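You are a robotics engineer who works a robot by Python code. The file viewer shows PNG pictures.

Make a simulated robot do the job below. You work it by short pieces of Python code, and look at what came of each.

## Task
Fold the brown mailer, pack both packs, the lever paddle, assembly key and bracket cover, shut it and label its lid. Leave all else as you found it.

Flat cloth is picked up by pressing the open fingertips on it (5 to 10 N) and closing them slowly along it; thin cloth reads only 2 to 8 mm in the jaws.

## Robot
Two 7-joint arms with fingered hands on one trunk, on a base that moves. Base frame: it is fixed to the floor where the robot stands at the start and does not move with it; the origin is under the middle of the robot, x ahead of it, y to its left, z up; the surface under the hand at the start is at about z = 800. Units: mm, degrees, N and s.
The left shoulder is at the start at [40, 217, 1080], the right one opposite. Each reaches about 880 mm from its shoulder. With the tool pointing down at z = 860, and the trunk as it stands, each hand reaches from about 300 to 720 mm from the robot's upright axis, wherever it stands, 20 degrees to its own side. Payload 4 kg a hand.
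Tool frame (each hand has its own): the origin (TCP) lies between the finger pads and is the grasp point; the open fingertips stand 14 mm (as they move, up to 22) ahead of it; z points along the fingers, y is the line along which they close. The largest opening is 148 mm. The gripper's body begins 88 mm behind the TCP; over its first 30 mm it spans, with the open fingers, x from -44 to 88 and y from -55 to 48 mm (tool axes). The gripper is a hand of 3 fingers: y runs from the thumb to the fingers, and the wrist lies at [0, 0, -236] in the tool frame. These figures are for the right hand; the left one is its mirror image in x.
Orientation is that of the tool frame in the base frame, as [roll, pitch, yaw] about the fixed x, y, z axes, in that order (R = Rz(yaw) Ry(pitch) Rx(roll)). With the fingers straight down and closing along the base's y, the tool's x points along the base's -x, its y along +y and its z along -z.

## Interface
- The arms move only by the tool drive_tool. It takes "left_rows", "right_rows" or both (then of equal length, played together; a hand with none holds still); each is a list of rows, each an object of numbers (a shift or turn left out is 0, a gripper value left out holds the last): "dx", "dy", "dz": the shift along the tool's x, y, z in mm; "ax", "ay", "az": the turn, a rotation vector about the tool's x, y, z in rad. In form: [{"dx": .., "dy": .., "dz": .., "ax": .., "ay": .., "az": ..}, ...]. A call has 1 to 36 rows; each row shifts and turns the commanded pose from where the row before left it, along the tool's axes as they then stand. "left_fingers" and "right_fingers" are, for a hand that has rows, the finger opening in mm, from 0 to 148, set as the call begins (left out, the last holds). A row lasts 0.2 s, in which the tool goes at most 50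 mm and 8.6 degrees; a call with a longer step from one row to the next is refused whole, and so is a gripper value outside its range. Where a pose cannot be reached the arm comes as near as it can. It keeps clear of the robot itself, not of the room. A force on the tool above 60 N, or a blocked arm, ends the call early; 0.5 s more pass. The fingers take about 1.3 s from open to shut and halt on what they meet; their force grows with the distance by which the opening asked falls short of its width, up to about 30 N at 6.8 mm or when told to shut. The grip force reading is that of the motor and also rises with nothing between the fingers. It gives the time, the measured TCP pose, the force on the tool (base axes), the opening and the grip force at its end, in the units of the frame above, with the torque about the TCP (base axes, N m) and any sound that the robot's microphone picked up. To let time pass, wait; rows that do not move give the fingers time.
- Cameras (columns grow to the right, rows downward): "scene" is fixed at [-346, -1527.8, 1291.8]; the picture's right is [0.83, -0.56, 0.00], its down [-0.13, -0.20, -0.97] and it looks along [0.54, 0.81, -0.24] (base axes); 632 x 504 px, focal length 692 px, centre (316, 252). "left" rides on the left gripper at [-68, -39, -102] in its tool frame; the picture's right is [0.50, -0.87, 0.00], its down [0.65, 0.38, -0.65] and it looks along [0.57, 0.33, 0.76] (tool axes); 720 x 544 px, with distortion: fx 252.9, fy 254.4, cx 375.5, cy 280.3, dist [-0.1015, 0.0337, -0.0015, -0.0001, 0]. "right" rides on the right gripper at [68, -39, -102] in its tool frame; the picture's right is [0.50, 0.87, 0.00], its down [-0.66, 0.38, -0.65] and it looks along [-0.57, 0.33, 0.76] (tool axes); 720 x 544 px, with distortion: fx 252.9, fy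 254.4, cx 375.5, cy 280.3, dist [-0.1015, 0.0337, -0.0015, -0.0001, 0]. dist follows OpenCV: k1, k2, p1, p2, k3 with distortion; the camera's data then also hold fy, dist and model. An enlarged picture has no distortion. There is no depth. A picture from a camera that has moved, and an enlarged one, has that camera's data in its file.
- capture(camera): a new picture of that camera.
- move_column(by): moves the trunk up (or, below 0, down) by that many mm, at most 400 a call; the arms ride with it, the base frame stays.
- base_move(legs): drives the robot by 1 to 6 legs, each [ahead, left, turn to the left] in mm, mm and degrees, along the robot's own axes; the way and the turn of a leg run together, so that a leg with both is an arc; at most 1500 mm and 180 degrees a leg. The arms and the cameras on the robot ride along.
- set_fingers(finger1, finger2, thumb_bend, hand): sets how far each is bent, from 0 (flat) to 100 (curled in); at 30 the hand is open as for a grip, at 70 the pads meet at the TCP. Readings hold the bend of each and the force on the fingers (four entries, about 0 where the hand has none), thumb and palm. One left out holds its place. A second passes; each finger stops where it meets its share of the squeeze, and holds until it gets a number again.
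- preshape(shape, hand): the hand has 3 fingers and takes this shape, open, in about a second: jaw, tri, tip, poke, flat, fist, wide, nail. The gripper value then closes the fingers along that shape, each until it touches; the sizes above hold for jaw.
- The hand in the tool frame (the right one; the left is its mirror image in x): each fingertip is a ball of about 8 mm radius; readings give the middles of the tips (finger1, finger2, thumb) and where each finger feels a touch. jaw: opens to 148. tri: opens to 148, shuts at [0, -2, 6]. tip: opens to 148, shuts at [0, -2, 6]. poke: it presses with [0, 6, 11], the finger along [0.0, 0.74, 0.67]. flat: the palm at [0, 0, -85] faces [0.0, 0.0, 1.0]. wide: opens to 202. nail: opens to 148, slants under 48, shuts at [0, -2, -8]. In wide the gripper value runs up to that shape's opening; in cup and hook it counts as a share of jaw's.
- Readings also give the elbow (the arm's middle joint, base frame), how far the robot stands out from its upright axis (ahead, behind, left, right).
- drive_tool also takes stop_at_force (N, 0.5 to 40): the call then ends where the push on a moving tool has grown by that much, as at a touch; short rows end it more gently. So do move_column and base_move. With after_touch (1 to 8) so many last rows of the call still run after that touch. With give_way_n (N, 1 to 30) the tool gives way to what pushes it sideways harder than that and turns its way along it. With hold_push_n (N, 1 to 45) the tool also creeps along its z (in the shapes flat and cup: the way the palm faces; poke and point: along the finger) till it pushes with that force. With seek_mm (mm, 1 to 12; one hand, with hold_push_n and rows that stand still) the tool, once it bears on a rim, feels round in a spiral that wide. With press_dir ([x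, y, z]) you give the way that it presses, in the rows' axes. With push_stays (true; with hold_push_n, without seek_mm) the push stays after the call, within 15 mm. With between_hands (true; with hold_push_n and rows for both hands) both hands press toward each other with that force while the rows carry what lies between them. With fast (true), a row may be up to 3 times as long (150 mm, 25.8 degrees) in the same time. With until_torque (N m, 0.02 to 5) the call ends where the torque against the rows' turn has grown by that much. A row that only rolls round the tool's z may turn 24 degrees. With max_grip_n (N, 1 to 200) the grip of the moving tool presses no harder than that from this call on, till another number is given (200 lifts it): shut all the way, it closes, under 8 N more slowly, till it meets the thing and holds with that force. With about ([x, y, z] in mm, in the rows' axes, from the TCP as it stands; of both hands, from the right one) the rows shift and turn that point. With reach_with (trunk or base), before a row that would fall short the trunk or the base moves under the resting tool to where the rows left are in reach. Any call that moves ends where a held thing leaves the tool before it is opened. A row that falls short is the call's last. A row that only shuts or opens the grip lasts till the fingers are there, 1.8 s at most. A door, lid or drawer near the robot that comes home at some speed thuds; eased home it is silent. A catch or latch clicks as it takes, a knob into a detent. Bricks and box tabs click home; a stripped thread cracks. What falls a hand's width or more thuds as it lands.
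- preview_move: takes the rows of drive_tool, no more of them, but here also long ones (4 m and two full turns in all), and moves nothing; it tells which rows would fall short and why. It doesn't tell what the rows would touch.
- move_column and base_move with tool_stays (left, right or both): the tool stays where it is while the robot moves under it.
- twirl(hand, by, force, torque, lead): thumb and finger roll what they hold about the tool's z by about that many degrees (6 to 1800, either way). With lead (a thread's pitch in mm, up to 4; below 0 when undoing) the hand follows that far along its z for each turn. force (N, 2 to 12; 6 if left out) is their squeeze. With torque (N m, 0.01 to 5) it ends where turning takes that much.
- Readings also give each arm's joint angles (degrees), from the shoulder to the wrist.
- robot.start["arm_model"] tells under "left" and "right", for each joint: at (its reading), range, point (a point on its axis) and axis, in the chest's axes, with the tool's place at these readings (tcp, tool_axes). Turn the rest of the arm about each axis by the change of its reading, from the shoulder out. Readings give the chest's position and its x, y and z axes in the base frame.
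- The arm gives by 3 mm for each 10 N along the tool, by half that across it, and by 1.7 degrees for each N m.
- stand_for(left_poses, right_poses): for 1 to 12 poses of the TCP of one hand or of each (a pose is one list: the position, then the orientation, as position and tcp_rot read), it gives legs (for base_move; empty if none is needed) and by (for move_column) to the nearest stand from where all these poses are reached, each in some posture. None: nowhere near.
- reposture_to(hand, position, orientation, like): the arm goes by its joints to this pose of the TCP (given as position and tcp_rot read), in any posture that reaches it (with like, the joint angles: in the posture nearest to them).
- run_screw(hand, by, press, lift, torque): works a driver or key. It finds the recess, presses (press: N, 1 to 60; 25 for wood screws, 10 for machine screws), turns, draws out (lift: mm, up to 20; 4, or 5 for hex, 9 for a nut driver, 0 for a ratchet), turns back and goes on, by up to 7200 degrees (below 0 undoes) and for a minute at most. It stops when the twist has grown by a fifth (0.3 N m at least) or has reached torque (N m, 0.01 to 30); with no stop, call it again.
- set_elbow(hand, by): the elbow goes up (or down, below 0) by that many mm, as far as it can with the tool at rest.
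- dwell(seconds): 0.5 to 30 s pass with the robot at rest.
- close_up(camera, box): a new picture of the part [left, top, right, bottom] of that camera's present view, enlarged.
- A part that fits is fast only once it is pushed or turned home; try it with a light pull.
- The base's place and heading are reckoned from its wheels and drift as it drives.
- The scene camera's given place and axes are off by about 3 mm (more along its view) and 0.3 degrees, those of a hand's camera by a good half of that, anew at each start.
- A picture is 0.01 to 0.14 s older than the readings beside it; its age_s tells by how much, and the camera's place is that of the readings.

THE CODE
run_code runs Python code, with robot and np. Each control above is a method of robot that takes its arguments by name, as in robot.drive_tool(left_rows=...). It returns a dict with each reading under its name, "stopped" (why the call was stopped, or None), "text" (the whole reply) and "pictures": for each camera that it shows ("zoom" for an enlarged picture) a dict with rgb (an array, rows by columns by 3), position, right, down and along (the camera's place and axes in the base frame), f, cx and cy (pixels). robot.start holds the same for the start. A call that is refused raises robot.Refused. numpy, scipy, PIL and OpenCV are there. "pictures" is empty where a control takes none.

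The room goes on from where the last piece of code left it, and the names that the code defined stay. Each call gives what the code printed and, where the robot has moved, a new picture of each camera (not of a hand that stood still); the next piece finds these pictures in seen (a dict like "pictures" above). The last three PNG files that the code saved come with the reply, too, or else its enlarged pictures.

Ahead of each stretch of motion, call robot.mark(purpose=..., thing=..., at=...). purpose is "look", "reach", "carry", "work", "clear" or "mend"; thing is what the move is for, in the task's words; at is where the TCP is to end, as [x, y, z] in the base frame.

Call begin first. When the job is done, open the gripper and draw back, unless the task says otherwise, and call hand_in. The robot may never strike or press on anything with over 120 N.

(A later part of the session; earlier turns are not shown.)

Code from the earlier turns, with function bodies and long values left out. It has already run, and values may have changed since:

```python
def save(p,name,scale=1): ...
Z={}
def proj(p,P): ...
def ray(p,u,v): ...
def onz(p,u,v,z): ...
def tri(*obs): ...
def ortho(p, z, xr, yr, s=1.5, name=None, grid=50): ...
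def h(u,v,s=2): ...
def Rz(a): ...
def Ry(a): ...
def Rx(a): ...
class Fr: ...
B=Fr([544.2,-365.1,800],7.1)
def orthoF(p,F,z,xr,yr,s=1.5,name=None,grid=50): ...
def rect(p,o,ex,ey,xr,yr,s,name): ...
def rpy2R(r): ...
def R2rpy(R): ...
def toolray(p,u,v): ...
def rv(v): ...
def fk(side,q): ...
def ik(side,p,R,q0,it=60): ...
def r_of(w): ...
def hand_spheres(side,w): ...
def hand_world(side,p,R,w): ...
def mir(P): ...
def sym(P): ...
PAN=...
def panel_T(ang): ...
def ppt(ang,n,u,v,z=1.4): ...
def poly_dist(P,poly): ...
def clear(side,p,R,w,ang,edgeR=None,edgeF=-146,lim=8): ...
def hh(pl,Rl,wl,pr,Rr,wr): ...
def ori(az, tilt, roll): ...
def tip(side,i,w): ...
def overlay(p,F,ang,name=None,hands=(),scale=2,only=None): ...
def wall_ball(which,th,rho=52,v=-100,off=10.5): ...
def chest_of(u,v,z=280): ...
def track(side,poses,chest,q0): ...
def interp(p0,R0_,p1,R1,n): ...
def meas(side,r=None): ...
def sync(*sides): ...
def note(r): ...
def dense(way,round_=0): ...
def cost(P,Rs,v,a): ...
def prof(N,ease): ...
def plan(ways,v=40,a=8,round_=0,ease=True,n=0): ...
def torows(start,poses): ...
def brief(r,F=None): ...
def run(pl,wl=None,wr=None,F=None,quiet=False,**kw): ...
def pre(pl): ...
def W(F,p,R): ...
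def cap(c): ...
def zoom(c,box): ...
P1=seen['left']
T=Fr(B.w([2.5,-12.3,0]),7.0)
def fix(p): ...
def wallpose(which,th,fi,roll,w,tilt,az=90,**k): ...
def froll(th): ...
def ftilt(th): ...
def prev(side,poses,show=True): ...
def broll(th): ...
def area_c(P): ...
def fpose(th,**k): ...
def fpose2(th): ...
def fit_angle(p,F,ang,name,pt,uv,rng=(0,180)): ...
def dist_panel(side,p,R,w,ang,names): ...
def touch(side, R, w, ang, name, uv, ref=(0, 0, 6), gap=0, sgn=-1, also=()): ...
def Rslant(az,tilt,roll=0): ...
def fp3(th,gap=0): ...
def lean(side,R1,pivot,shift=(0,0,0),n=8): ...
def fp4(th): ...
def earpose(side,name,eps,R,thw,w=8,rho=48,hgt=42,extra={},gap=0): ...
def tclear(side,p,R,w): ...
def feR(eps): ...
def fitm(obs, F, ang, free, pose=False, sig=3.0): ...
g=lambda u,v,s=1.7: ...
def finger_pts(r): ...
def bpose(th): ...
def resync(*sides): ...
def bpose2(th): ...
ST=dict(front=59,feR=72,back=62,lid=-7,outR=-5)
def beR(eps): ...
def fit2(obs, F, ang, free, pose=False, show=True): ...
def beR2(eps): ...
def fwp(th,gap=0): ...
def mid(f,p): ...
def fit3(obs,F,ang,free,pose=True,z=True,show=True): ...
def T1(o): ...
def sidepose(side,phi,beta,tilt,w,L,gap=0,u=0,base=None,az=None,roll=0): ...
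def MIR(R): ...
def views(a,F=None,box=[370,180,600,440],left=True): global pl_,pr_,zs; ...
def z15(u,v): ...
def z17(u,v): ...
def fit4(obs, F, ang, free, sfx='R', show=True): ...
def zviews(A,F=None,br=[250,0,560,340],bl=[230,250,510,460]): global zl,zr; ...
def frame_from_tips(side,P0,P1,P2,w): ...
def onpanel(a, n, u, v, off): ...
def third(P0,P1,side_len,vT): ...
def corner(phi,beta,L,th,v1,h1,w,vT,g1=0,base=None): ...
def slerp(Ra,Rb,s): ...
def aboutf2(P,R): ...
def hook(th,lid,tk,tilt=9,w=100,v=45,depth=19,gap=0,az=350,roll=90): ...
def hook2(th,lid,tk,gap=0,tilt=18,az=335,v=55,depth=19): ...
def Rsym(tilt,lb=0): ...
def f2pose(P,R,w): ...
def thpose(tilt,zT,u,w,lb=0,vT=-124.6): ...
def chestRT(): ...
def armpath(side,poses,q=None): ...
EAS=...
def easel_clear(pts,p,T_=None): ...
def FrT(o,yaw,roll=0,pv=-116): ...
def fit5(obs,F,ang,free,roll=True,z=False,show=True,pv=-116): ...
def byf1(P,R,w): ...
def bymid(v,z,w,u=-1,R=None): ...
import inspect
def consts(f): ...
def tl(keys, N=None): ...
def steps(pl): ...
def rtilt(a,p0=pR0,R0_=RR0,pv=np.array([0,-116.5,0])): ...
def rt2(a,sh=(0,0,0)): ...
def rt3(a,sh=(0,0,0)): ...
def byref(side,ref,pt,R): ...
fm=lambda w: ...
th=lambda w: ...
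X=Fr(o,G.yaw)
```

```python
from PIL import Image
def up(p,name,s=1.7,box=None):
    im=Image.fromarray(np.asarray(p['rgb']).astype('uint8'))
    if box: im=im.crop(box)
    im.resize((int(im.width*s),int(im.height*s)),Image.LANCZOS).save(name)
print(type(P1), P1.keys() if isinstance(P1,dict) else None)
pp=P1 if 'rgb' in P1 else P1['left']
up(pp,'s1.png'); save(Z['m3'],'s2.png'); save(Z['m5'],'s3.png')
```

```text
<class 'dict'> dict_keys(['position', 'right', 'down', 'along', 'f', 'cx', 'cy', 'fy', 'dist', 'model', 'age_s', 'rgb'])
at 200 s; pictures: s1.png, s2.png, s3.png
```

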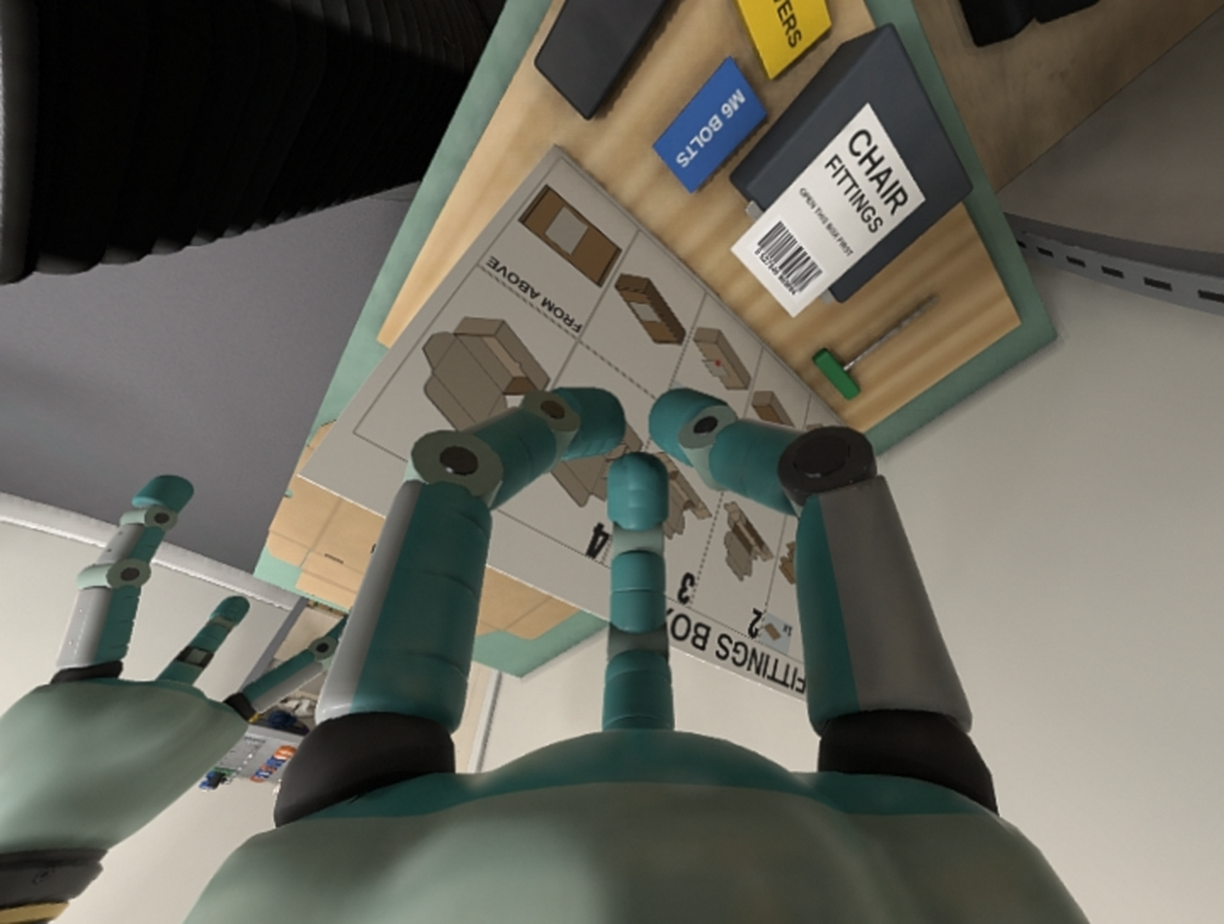

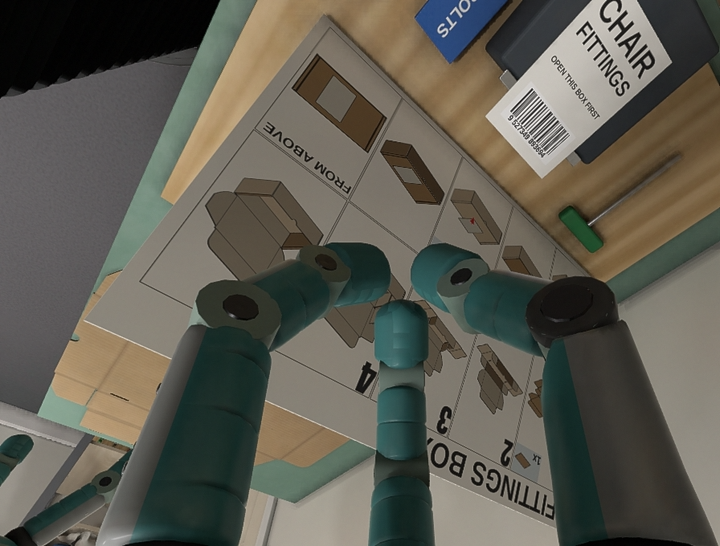

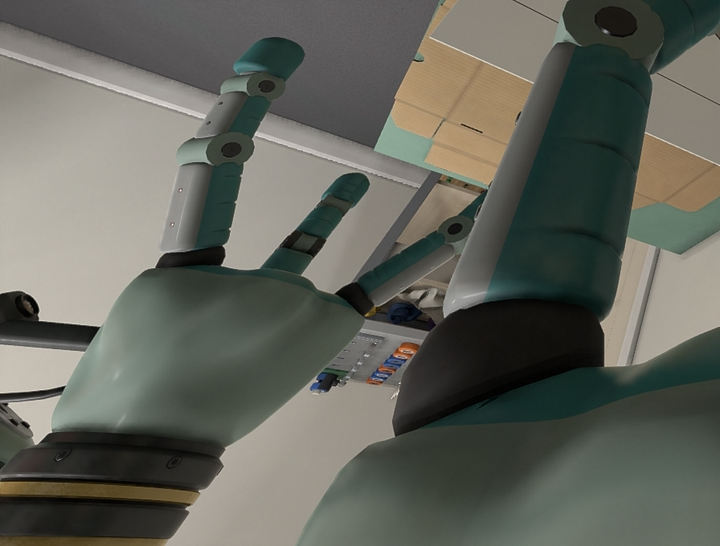

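```python
l2,l3,m1,m2,m4,s6,s7,r2=[Z[k] for k in('l2','l3','m1','m2','m4','s6','s7','r2')]
def tb(name,*obs):
    x,res=tri(*obs); print(name,B.l(x).round(1),np.round(res,1)); return B.l(x)
def ob(name,p,u,v,z):
    x=B.l(onz(p,u,v,800+z)); print(name,x.round(1)); return x
bC=tb('blueC',(l3,466,207),(m1,346,379)); bD=tb('blueD',(l3,509,268),(m1,276,286)); bA=tb('blueA',(l3,401,331),(m1,421,107))
lb=[tb('lab9',(l3,413,209),(m4,140,406)),tb('lab4',(l3,255,38),(m4,234,509)),tb('labR',(l3,75,243),(m4,450,316)),tb('labC',(l3,227,351),(m4,362,163))]
tb('disp',(l3,228,393),(m4,400,42)); tb('disp2',(l3,205,10),(m4,303,483))
tb('shaft tip',(l2,86,207),(m2,486,315)); tb('handle near end',(l2,281,84),(m2,252,424))
tb('cover1',(l3,623,358),(m1,57,122)); tb('cover2',(l3,584,310),(m1,158,231))
tb('easel foot',(l3,635,300),(m1,96,283))
tb('yel',(m1,497,150),(s6,229,199))
tb('paddle',(s7,290,252),(r2,117,331))
tb('board c',(s7,554,246),(r2,59,384)); tb('board c2',(s6,455,449),(r2,236,30)); tb('easel base c',(s7,434,215),(r2,139,363)); tb('easel base c2',(s6,466,386),(r2,271,130))
```

```text
blueC [ 20.6 633.9  32.3] [0.1 0.1]
blueD [-23.5 636.6  29.7] [1.1 1.1]
blueA [-20.4 709.2  31.7] [0.9 0.9]
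lab9 [ 58.1 631.4  94.1] [1. 1.]
lab4 [132.8 633.8  93.5] [0.5 0.5]
labR [127.3 744.7  96.4] [0.3 0.3]
labC [ 54.4 743.7  93.6] [0.9 0.9]
disp [ 34.8 769.3  89.4] [0.7 0.7]
disp2 [154.1 659.5  68.2] [9.4 9.4]
shaft tip [249.9 739.9  26.5] [0.6 0.6]
handle near end [215.8 629.4  28.9] [1.6 1.6]
cover1 [-115.3  616.    33.4] [1.8 1.8]
cover2 [-69.4 617.3  33.6] [1.4 1.4]
easel foot [-76.9 589.7  38.6] [3. 3.]
yel [  9.1 721.4  29.1] [0.1 0.1]
paddle [208.8 365.1  26.4] [3. 3.]
board c [357.4 336.8  12.9] [0.8 0.8]
board c2 [-121.5  328.7   12.5] [0.4 0.4]
easel base c [329.5 428.   -2.4] [30.3 30.3]
easel base c2 [-70.7 395.2  15.9] [0.7 0.7]
at 200 s; pictures: none, as the robot has not moved
```

```python
import cv2
def top(pics,F,z,box,s=2.0,name='o.png',grid=20):
    u0,u1,v0,v1=box; us=np.arange(u1,u0,-1/s); vs=np.arange(v1,v0,-1/s)
    UU,VV=np.meshgrid(us,vs,indexing='ij'); Pw=(np.stack([UU,VV,np.full_like(UU,z)],-1).reshape(-1,3))@F.R.T+F.o
    ims=[]
    for p in pics:
        d=Pw-p['position']; x=d@p['right']; y=d@p['down']; zz=d@p['along']; x=x/zz; y=y/zz
        if p.get('dist') is not None and np.any(p['dist']):
            k1,k2,p1,p2,k3=p['dist']; r2_=x*x+y*y; k=1+k1*r2_+k2*r2_**2; x,y=x*k+2*p1*x*y+p2*(r2_+2*x*x),y*k+p1*(r2_+2*y*y)+2*p2*x*y
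        mx=(p['f']*x+p['cx']); my=(p.get('fy',p['f'])*y+p['cy']); mx[zz<=0]=-9
        im=cv2.remap(np.asarray(p['rgb']).astype('uint8'),mx.reshape(UU.shape).astype('f4'),my.reshape(UU.shape).astype('f4'),cv2.INTER_CUBIC)
        im=np.clip(255*(im/255.)**0.75,0,255).astype('uint8').copy()
        for u in range(int(np.ceil(u0/grid))*grid,int(u1),grid):
            yy=int(round((u1-u)*s)); cv2.putText(im,str(u),(2,yy+4),0,0.36,(0,255,255),1)
            for v in range(int(np.ceil(v0/grid))*grid,int(v1),grid):
                xx=int(round((v1-v)*s)); cv2.drawMarker(im,(xx,yy),(0,255,255),0,5,1)
        for v in range(int(np.ceil(v0/grid))*grid,int(v1),grid): cv2.putText(im,str(v),(int((v1-v)*s)-11,11),0,0.36,(0,255,255),1)
        ims.append(im)
    Image.fromarray(np.hstack(ims)).save(name)
top([l3,m1,r2],B,31,(-150,60,590,820),2.2,'s1.png')
top([l2,m2],B,26,(170,330,580,800),2.8,'s2.png')
top([r2,s7],B,30,(150,300,310,430),4,'s3.png')
```

```text
at 200 s; pictures: s1.png, s2.png, s3.png
```

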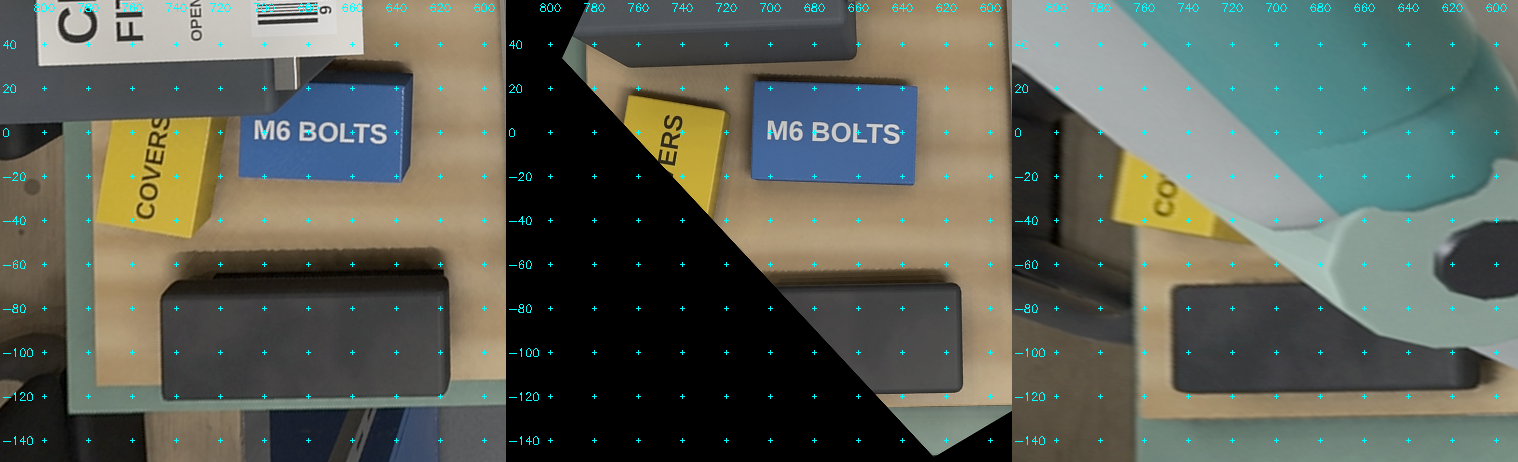

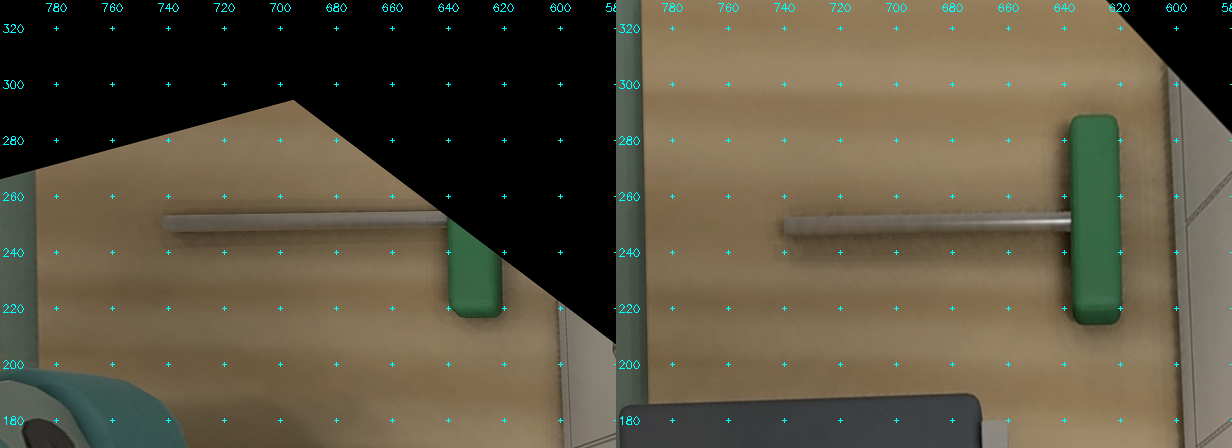

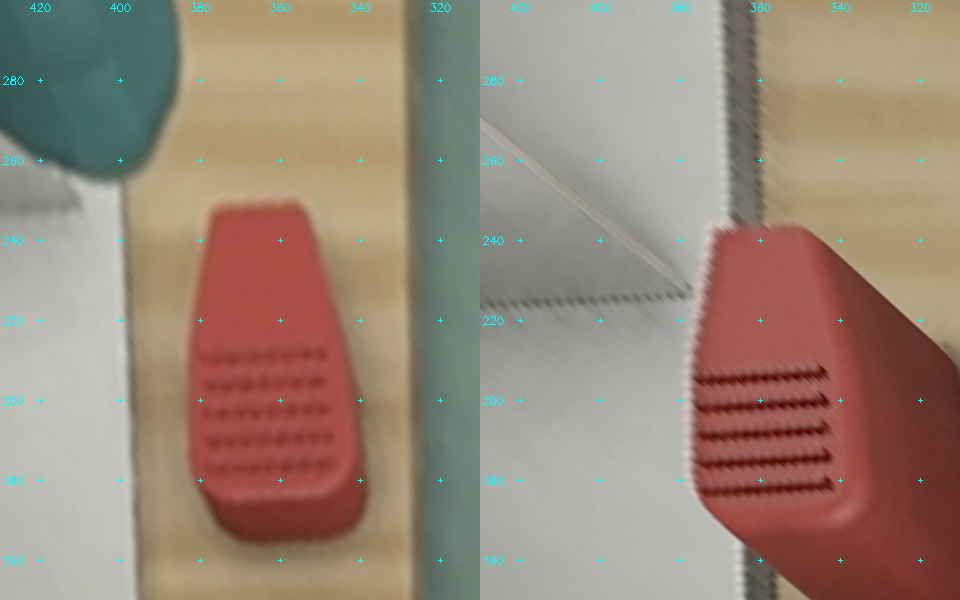

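```python
for w in (0,30,60,90,148):
    S,N=hand_spheres('left',w)[:2]
    print(w,[(n,np.round(s[1:],0).tolist()) for s,n in zip(S,N) if n.startswith('th')][::2])
S,N=hand_spheres('left',0)[:2]
print([(n,np.round(s,0).tolist()) for s,n in zip(S,N) if not n[:2] in('th','f1','f2')])
for k in('dustL','tuck','lid','back','front'): print(k,np.array(PAN[k][2]).round(0).tolist())
print(EAS.min(0),EAS.max(0),EAS.shape)
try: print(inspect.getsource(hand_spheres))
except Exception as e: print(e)
```

```text
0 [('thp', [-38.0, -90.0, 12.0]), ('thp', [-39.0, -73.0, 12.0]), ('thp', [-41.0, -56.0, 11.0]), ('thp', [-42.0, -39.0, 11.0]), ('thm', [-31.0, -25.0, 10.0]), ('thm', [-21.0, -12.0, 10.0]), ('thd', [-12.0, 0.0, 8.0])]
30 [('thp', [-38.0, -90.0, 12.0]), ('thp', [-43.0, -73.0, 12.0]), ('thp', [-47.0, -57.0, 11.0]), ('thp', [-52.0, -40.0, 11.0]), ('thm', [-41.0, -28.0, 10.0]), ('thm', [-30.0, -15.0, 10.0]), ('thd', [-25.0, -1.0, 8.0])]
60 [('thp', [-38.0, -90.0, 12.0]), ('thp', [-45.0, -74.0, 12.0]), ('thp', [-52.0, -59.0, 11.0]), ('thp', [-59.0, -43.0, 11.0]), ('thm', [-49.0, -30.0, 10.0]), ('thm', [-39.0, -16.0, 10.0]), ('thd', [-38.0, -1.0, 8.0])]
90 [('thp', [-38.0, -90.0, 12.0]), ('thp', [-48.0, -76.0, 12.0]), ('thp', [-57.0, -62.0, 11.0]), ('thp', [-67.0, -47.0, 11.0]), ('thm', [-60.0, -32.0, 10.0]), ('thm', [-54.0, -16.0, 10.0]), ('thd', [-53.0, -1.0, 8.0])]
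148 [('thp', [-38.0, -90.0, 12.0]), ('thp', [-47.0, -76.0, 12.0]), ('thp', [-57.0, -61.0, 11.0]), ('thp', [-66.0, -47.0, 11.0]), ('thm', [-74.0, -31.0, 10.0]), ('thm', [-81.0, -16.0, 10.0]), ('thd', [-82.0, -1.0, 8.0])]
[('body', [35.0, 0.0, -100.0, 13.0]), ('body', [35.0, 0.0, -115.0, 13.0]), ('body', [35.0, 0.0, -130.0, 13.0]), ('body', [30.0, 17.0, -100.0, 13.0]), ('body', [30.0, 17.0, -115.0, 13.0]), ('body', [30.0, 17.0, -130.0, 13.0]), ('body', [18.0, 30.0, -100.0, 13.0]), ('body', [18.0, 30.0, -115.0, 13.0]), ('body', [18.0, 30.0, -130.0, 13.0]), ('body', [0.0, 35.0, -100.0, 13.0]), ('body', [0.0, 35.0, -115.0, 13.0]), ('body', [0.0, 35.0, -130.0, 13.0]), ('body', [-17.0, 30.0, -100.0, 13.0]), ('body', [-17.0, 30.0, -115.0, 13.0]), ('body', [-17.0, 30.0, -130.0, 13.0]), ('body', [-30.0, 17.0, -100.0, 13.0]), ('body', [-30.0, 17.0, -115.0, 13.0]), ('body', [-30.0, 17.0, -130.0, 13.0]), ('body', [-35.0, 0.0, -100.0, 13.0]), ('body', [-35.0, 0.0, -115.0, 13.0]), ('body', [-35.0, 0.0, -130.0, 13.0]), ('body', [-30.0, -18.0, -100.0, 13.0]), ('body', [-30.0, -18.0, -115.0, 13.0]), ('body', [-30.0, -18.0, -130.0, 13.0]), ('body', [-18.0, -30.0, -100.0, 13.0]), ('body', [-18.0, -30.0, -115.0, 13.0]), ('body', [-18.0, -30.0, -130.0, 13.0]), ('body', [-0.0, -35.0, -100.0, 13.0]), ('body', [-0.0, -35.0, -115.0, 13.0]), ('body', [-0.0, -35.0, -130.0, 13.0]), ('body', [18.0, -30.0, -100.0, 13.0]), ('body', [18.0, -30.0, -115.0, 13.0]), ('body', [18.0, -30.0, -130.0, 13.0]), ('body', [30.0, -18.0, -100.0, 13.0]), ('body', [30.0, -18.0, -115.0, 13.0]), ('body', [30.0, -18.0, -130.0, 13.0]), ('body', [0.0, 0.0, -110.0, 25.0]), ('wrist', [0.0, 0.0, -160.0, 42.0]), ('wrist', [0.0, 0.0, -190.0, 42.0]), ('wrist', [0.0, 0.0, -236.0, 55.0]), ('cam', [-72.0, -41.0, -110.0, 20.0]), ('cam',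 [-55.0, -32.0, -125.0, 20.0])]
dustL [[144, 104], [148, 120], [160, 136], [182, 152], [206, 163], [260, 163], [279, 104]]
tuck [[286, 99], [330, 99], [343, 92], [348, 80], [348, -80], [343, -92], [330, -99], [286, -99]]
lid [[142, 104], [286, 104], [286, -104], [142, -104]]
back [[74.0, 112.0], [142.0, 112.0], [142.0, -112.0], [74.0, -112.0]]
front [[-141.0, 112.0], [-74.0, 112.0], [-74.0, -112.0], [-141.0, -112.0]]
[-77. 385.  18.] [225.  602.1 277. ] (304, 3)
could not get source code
at 200 s; pictures: none, as the robot has not moved
```

```python
def bright(p,name,gam=0.45,s=1.6,box=None,pts=()):
    im=np.asarray(p['rgb']).astype(float)/255; im=(255*im**gam).astype('uint8').copy()
    im=cv2.resize(im,None,fx=s,fy=s,interpolation=cv2.INTER_CUBIC)
    for P,col in pts:
        q=np.array([np.ravel(proj(p,x)) for x in P if (x-p['position'])@p['along']>0.25*np.linalg.norm(x-p['position'])])
        if len(q)>1: cv2.polylines(im,[np.round((q+0.5)*s).astype('int32')],False,col,1)
    Image.fromarray(im).save(name)
def sq(a,b,z,n=40): return [np.array([a,y,z]) for y in np.linspace(-b,b,n)]
L=[(sq(200,250,870),(255,0,0)),(sq(200,250,200),(255,255,0)),(sq(276,250,200),(0,255,0)),(sq(276,250,0),(0,255,255))]
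bright(P1,'s1.png',pts=L); bright(robot.start['pictures']['right'],'s2.png',pts=L); bright(robot.start['pictures']['scene'],'s3.png',0.6,pts=L)
print(robot.start['stands out'] if 'stands out' in robot.start else None)
```

```text
[636.0, 276.0, 493.0, 433.0]
at 200 s; pictures: s1.png, s2.png, s3.png
```

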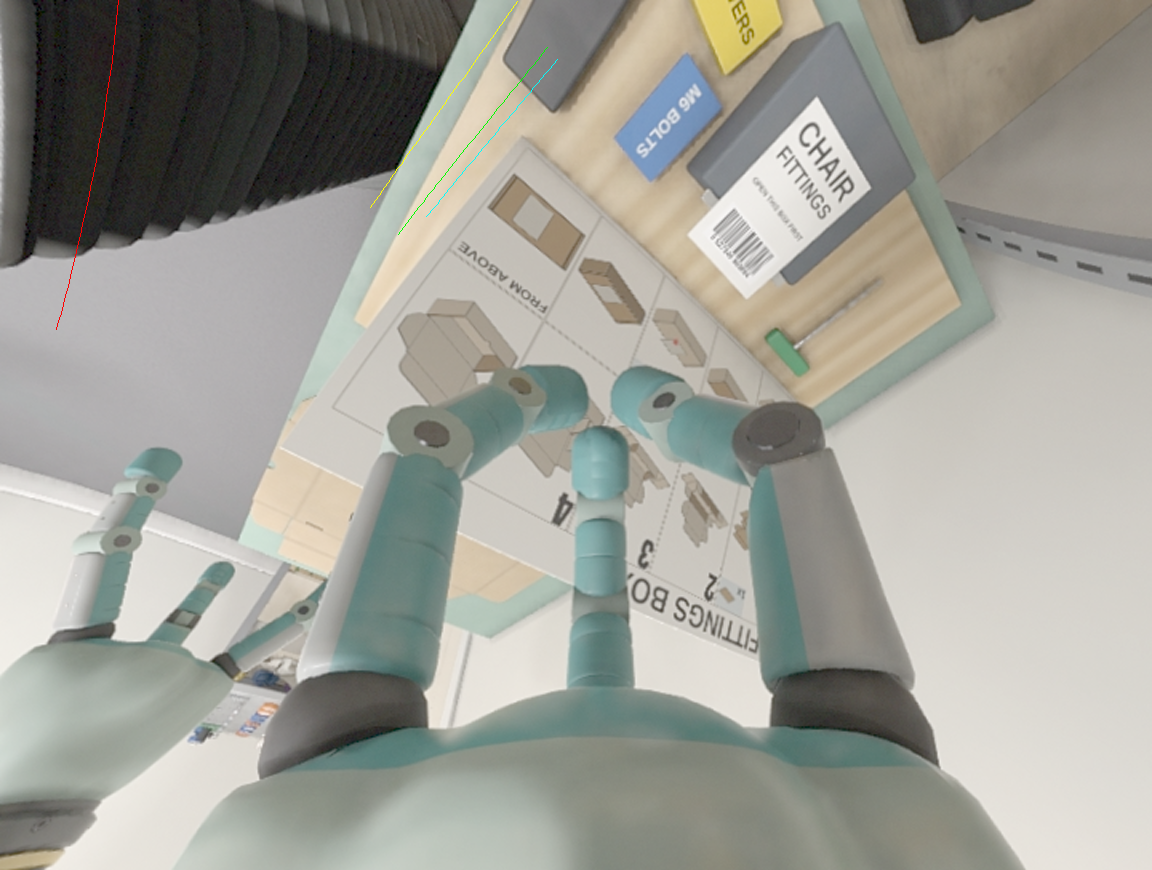

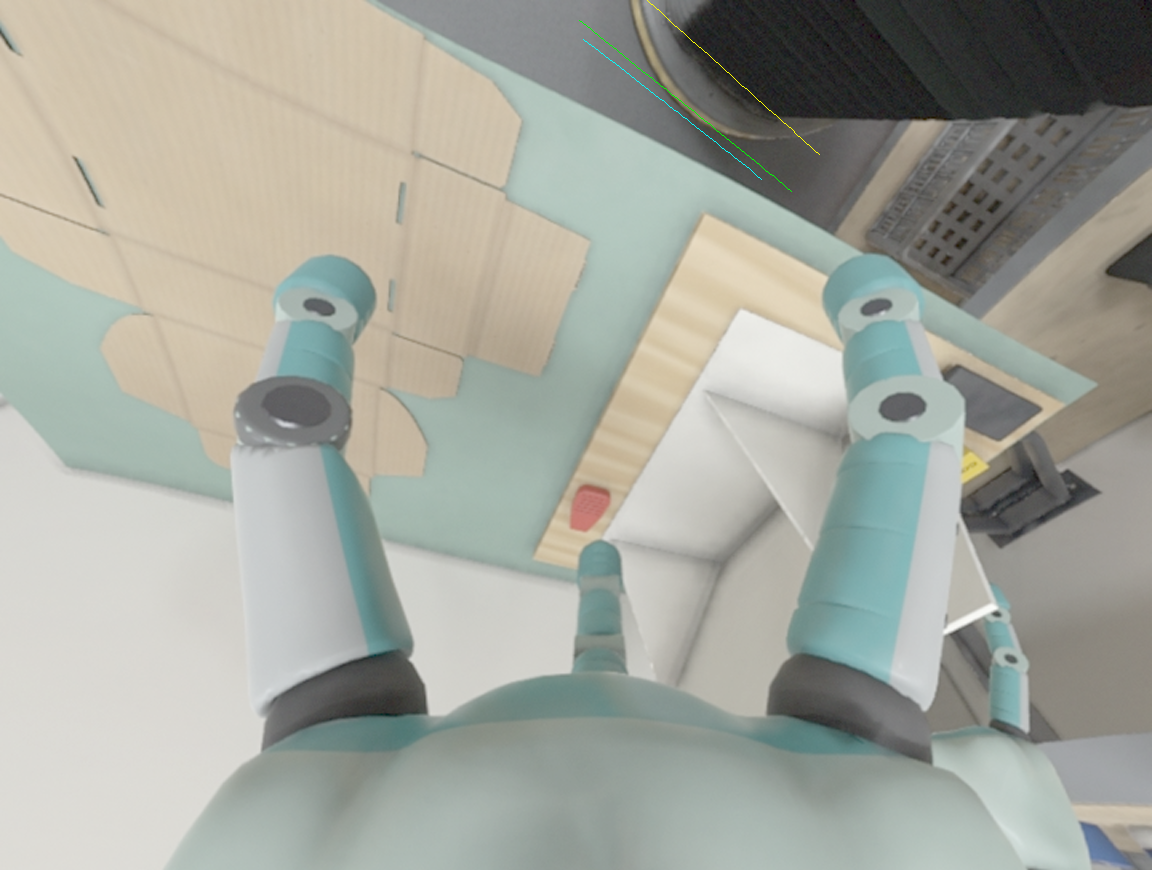

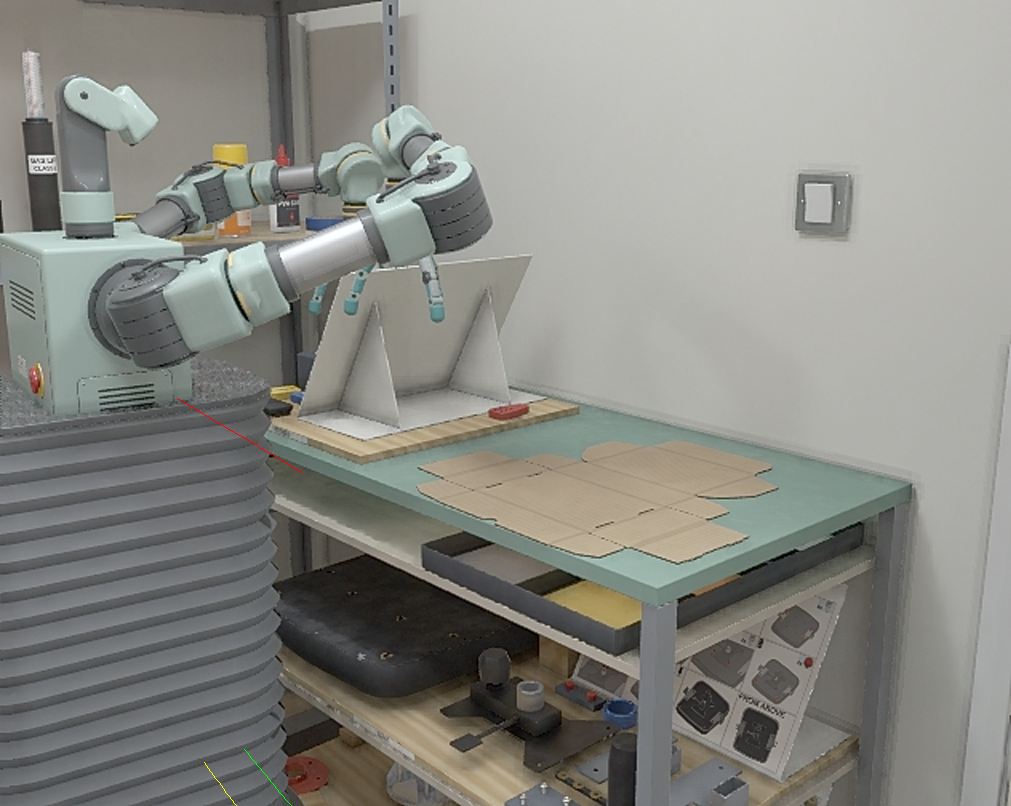

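```python
S0=robot.start['pictures']['scene']; R0p=robot.start['pictures']['right']; L0=robot.start['pictures']['left']
sc=fix(cap('scene')); bright(sc,'s1.png',0.7,2.0)
zr=fix(zoom('scene',[0,0,330,264])); save(zr,'s2.png'); bright(L0,'s3.png',0.55,1.7)
```

```text
at 200 s; pictures: s1.png, s2.png, s3.png
```

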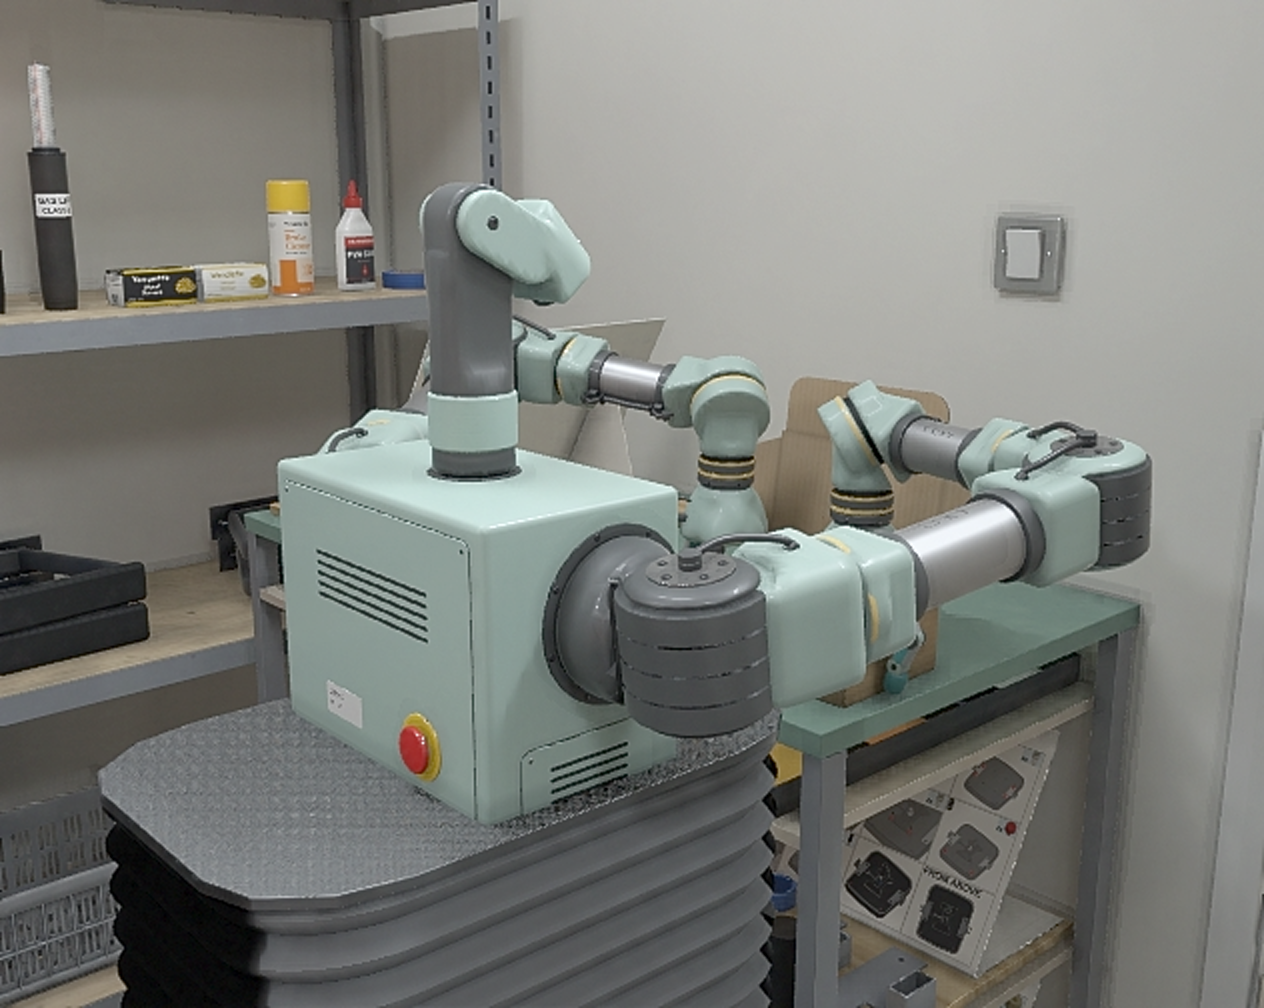

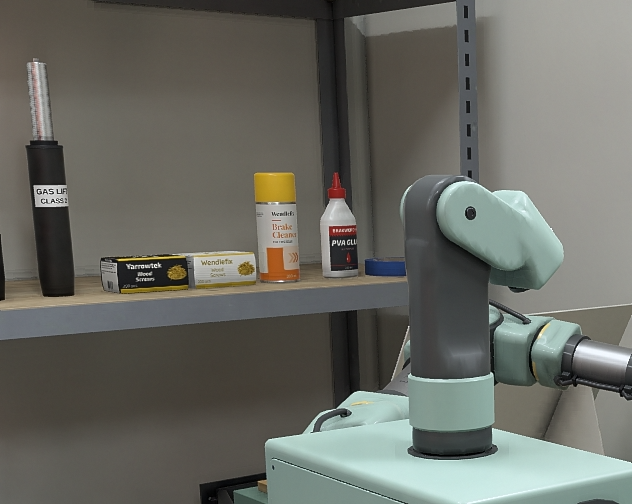

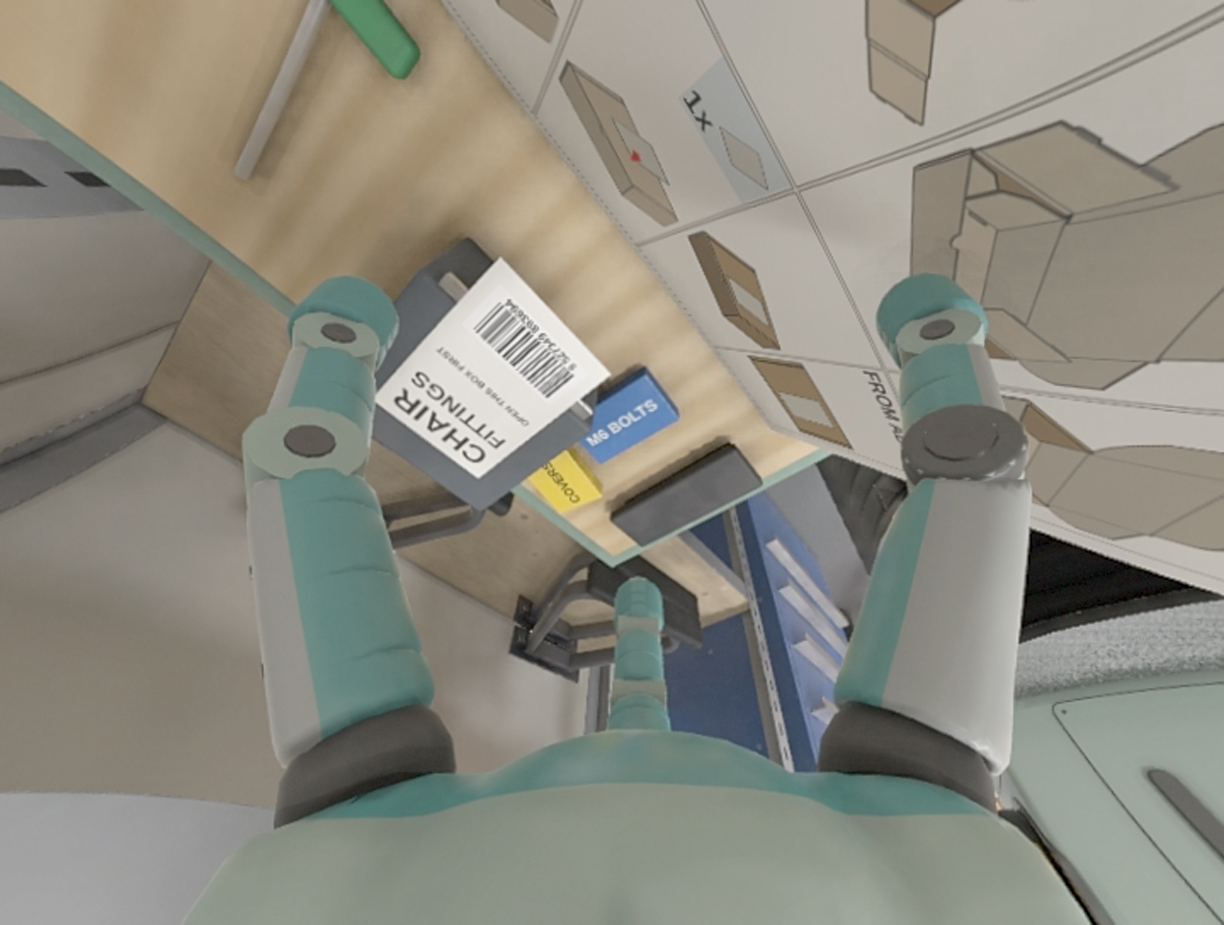

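```python
def vline(*obs):
    A_=[];b_=[]
    for p,u,v in obs:
        d=ray(p,u,v)[:2]; n=np.array([-d[1],d[0]])/np.linalg.norm(d); A_.append(n); b_.append(n@p['position'][:2])
    x=np.linalg.lstsq(np.array(A_),np.array(b_),rcond=None)[0]; return B.l(np.r_[x,800]).round(0),(np.array(A_)@x-b_).round(1)
print('upright',vline((S0,*h(489,100)),(L0,*g(22,178)),(P1,*g(1110,271))))
def onv(p,u,v,vv,F=B):
    d=F.R.T@ray(p,u,v); o=F.l(p['position']); return (o+d*(vv-o[1])/d[1]).round(0)
for vv in (860,900):
    print(vv,[onv(S0,*h(*q),vv).tolist() for q in [(0,328),(425,295),(0,700),(250,640),(60,308),(292,296),(40,65),(200,12)]])
print('other upright',vline((L0,*g(745,560)),(R0p,*g(1060/1.6*1.7,700/1.6*1.7))))
```

```text
upright (array([322., 851.,   0.]), array([ 0.2, -0.2, -0. ]))
860 [[-458.0, 860.0, 290.0], [195.0, 860.0, 294.0], [-510.0, 860.0, -213.0], [-143.0, 860.0, -211.0], [-379.0, 860.0, 310.0], [-39.0, 860.0, 306.0], [-375.0, 860.0, 621.0], [-153.0, 860.0, 701.0]]
900 [[-446.0, 900.0, 285.0], [220.0, 900.0, 290.0], [-499.0, 900.0, -228.0], [-124.0, 900.0, -226.0], [-366.0, 900.0, 307.0], [-18.0, 900.0, 303.0], [-361.0, 900.0, 624.0], [-134.0, 900.0, 705.0]]
other upright (array([ -4., 607.,   0.]), array([0., 0.]))
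at 200 s; pictures: none, as the robot has not moved
```

```python
pm,Rm=meas('left'); pl0=X.l(pm)+np.array([0,0,-0.6]); Rl0=X.R.T@Rm
Xn=Fr(T.w((0,0,0)),7.5)
def mid(s): return Fr(X.o+(Xn.o-X.o)*s,X.yaw+(Xn.yaw-X.yaw)*s)
pr0=X.l(meas('right')[0])
park=W(T,(-41,-414,135),ori(90,0,-60))
print((T.R.T@park[1]).round(2))
pl=tl({'left':[(3,*W(X,pl0,Rl0)),(4,*W(X,pl0,Rl0)),(8,*W(mid(0.5),pl0,Rl0)),(12,*W(Xn,pl0,Rl0))],
       'right':[(4,*W(X,(pr0[0],pr0[1]-3,100),ori(90,0,-4))),(8,*W(T,(-30,-310,130),ori(90,0,-30))),(13,*park)]})
steps(pl); pre(pl)
for (q,pts,p) in armpath('right',pl['right'])[::4]: print(q.round(0),T.l(pts[3]).round(0))
for (q,pts,p) in armpath('left',pl['left'])[::4]: print(q.round(0),T.l(pts[3]).round(0),easel_clear(pts,p))
```

```text
[[-0.5   0.87  0.  ]
 [ 0.87  0.5   0.  ]
 [ 0.    0.   -1.  ]]
left 13 max mm 22.5 max deg 0.5
right 13 max mm 29.8 max deg 9.2
13 rows; preview: every row is in reach
left fingertips at the last pose, as now bent (base frame): [[531.0, -278.0, 821.0], [541.0, -277.0, 822.0], [533.0, -258.0, 818.0]]
right fingertips at the last pose, as now bent (base frame): [[553.0, -766.0, 930.0], [583.0, -806.0, 930.0], [525.0, -819.0, 927.0]]
[  98.   13.  -90.   94. -119.  113.  130.] [ -86. -486.  248.]
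[ 107.   15.  -86.   92. -114.  120.  132.] [-100. -497.  303.]
[ 108.   30.  -83.  102. -116.  127.  157.] [-130. -588.  302.]
[ 107.   41.  -80.  106. -121.  134.  169.] [-163. -651.  286.]
[ 107.   39. -105.  108. -110.  101.  129.] [-153.  205.  280.] 199
[ 108.   39. -105.  108. -110.  102.  128.] [-156.  209.  284.] 197
[ 111.   49. -109.  105. -111.  102.  114.] [-195.  255.  282.] 172
[ 112.   53. -112.  102. -111.  103.  104.] [-216.  275.  279.] 163
at 200 s; pictures: scene
```

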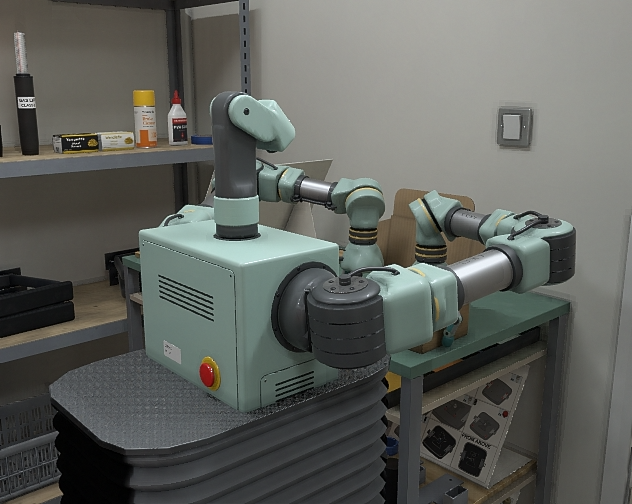

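```python
def yaz(a,tilt=0,taz=0): return ori(taz,tilt,a-90)
print(yaz(150).round(2),yaz(240,10,0).round(2))
park=W(T,(-41,-414,135),yaz(150))
pl=tl({'left':[(3,*W(X,pl0,Rl0)),(4,*W(X,pl0,Rl0)),(8,*W(mid(0.5),pl0,Rl0)),(13,*W(Xn,pl0,Rl0))],
       'right':[(4,*W(X,(pr0[0],pr0[1]-3,100),yaz(96))),(8,*W(T,(-30,-310,130),yaz(124))),(13,*park)]})
steps(pl); pre(pl)
robot.mark(purpose='carry',thing='brown mailer',at=list(pl['left'][-1][0]))
r=run(pl,F=Xn)
X=Xn; Xc=Fr(X.o+np.array([0,0,0.8]),X.yaw)
views(ST,Xc,box=[280,150,560,440])
```

```text
[[-0.5  -0.87  0.  ]
 [-0.87  0.5   0.  ]
 [ 0.    0.   -1.  ]] [[ 0.85 -0.49  0.17]
 [-0.5  -0.87  0.  ]
 [ 0.15 -0.09 -0.98]]
left 13 max mm 22.6 max deg 0.5
right 13 max mm 29.8 max deg 7.3
13 rows; preview: every row is in reach
left fingertips at the last pose, as now bent (base frame): [[531.0, -278.0, 821.0], [541.0, -277.0, 822.0], [533.0, -258.0, 818.0]]
right fingertips at the last pose, as now bent (base frame): [[534.0, -812.0, 930.0], [555.0, -767.0, 930.0], [594.0, -810.0, 927.0]]
t 201.1 stopped: stopped in row 4 (right hand): the held thing left the tool; the commanded pose is now the measured one
  left pos [ 538.1 -409.1  822. ] box [-14.21 -30.51  22.  ] err [   3.8  -136.64    2.3 ] 3.1 F [-0.1, -1.2, 0.7] T [-0.03, 0.0, 0.01] w 25.1 g 30.2 ff [0.1, 0.0, 0.0, 0.0, 21.6, 0.0]
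  right pos [ 560.9 -597.8  845.4] box [ -16.23 -220.57   45.4 ] err [  2.94 195.11 -89.6 ] 53.9 F [0.3, -0.3, 0.0] T [0.01, 0.0, 0.02] w 71.4 g 0.0 ff [0.1, 0.0, 0.1, 0.0, 0.0, 0.0]
  | left_touch: [-, -, [-0.2, -11.0, 2.0]]
  | left joints allow a turn about the tool's z of: [300.0, -70.0]
  | right joints allow a turn about the tool's z of: [70.0, -300.0]
  | stopped in row 4 (right hand): the held thing left the tool; the commanded pose is now the measured one
at 201 s; pictures: scene, right, a_right.png, a_left.png, a_scene.png
```

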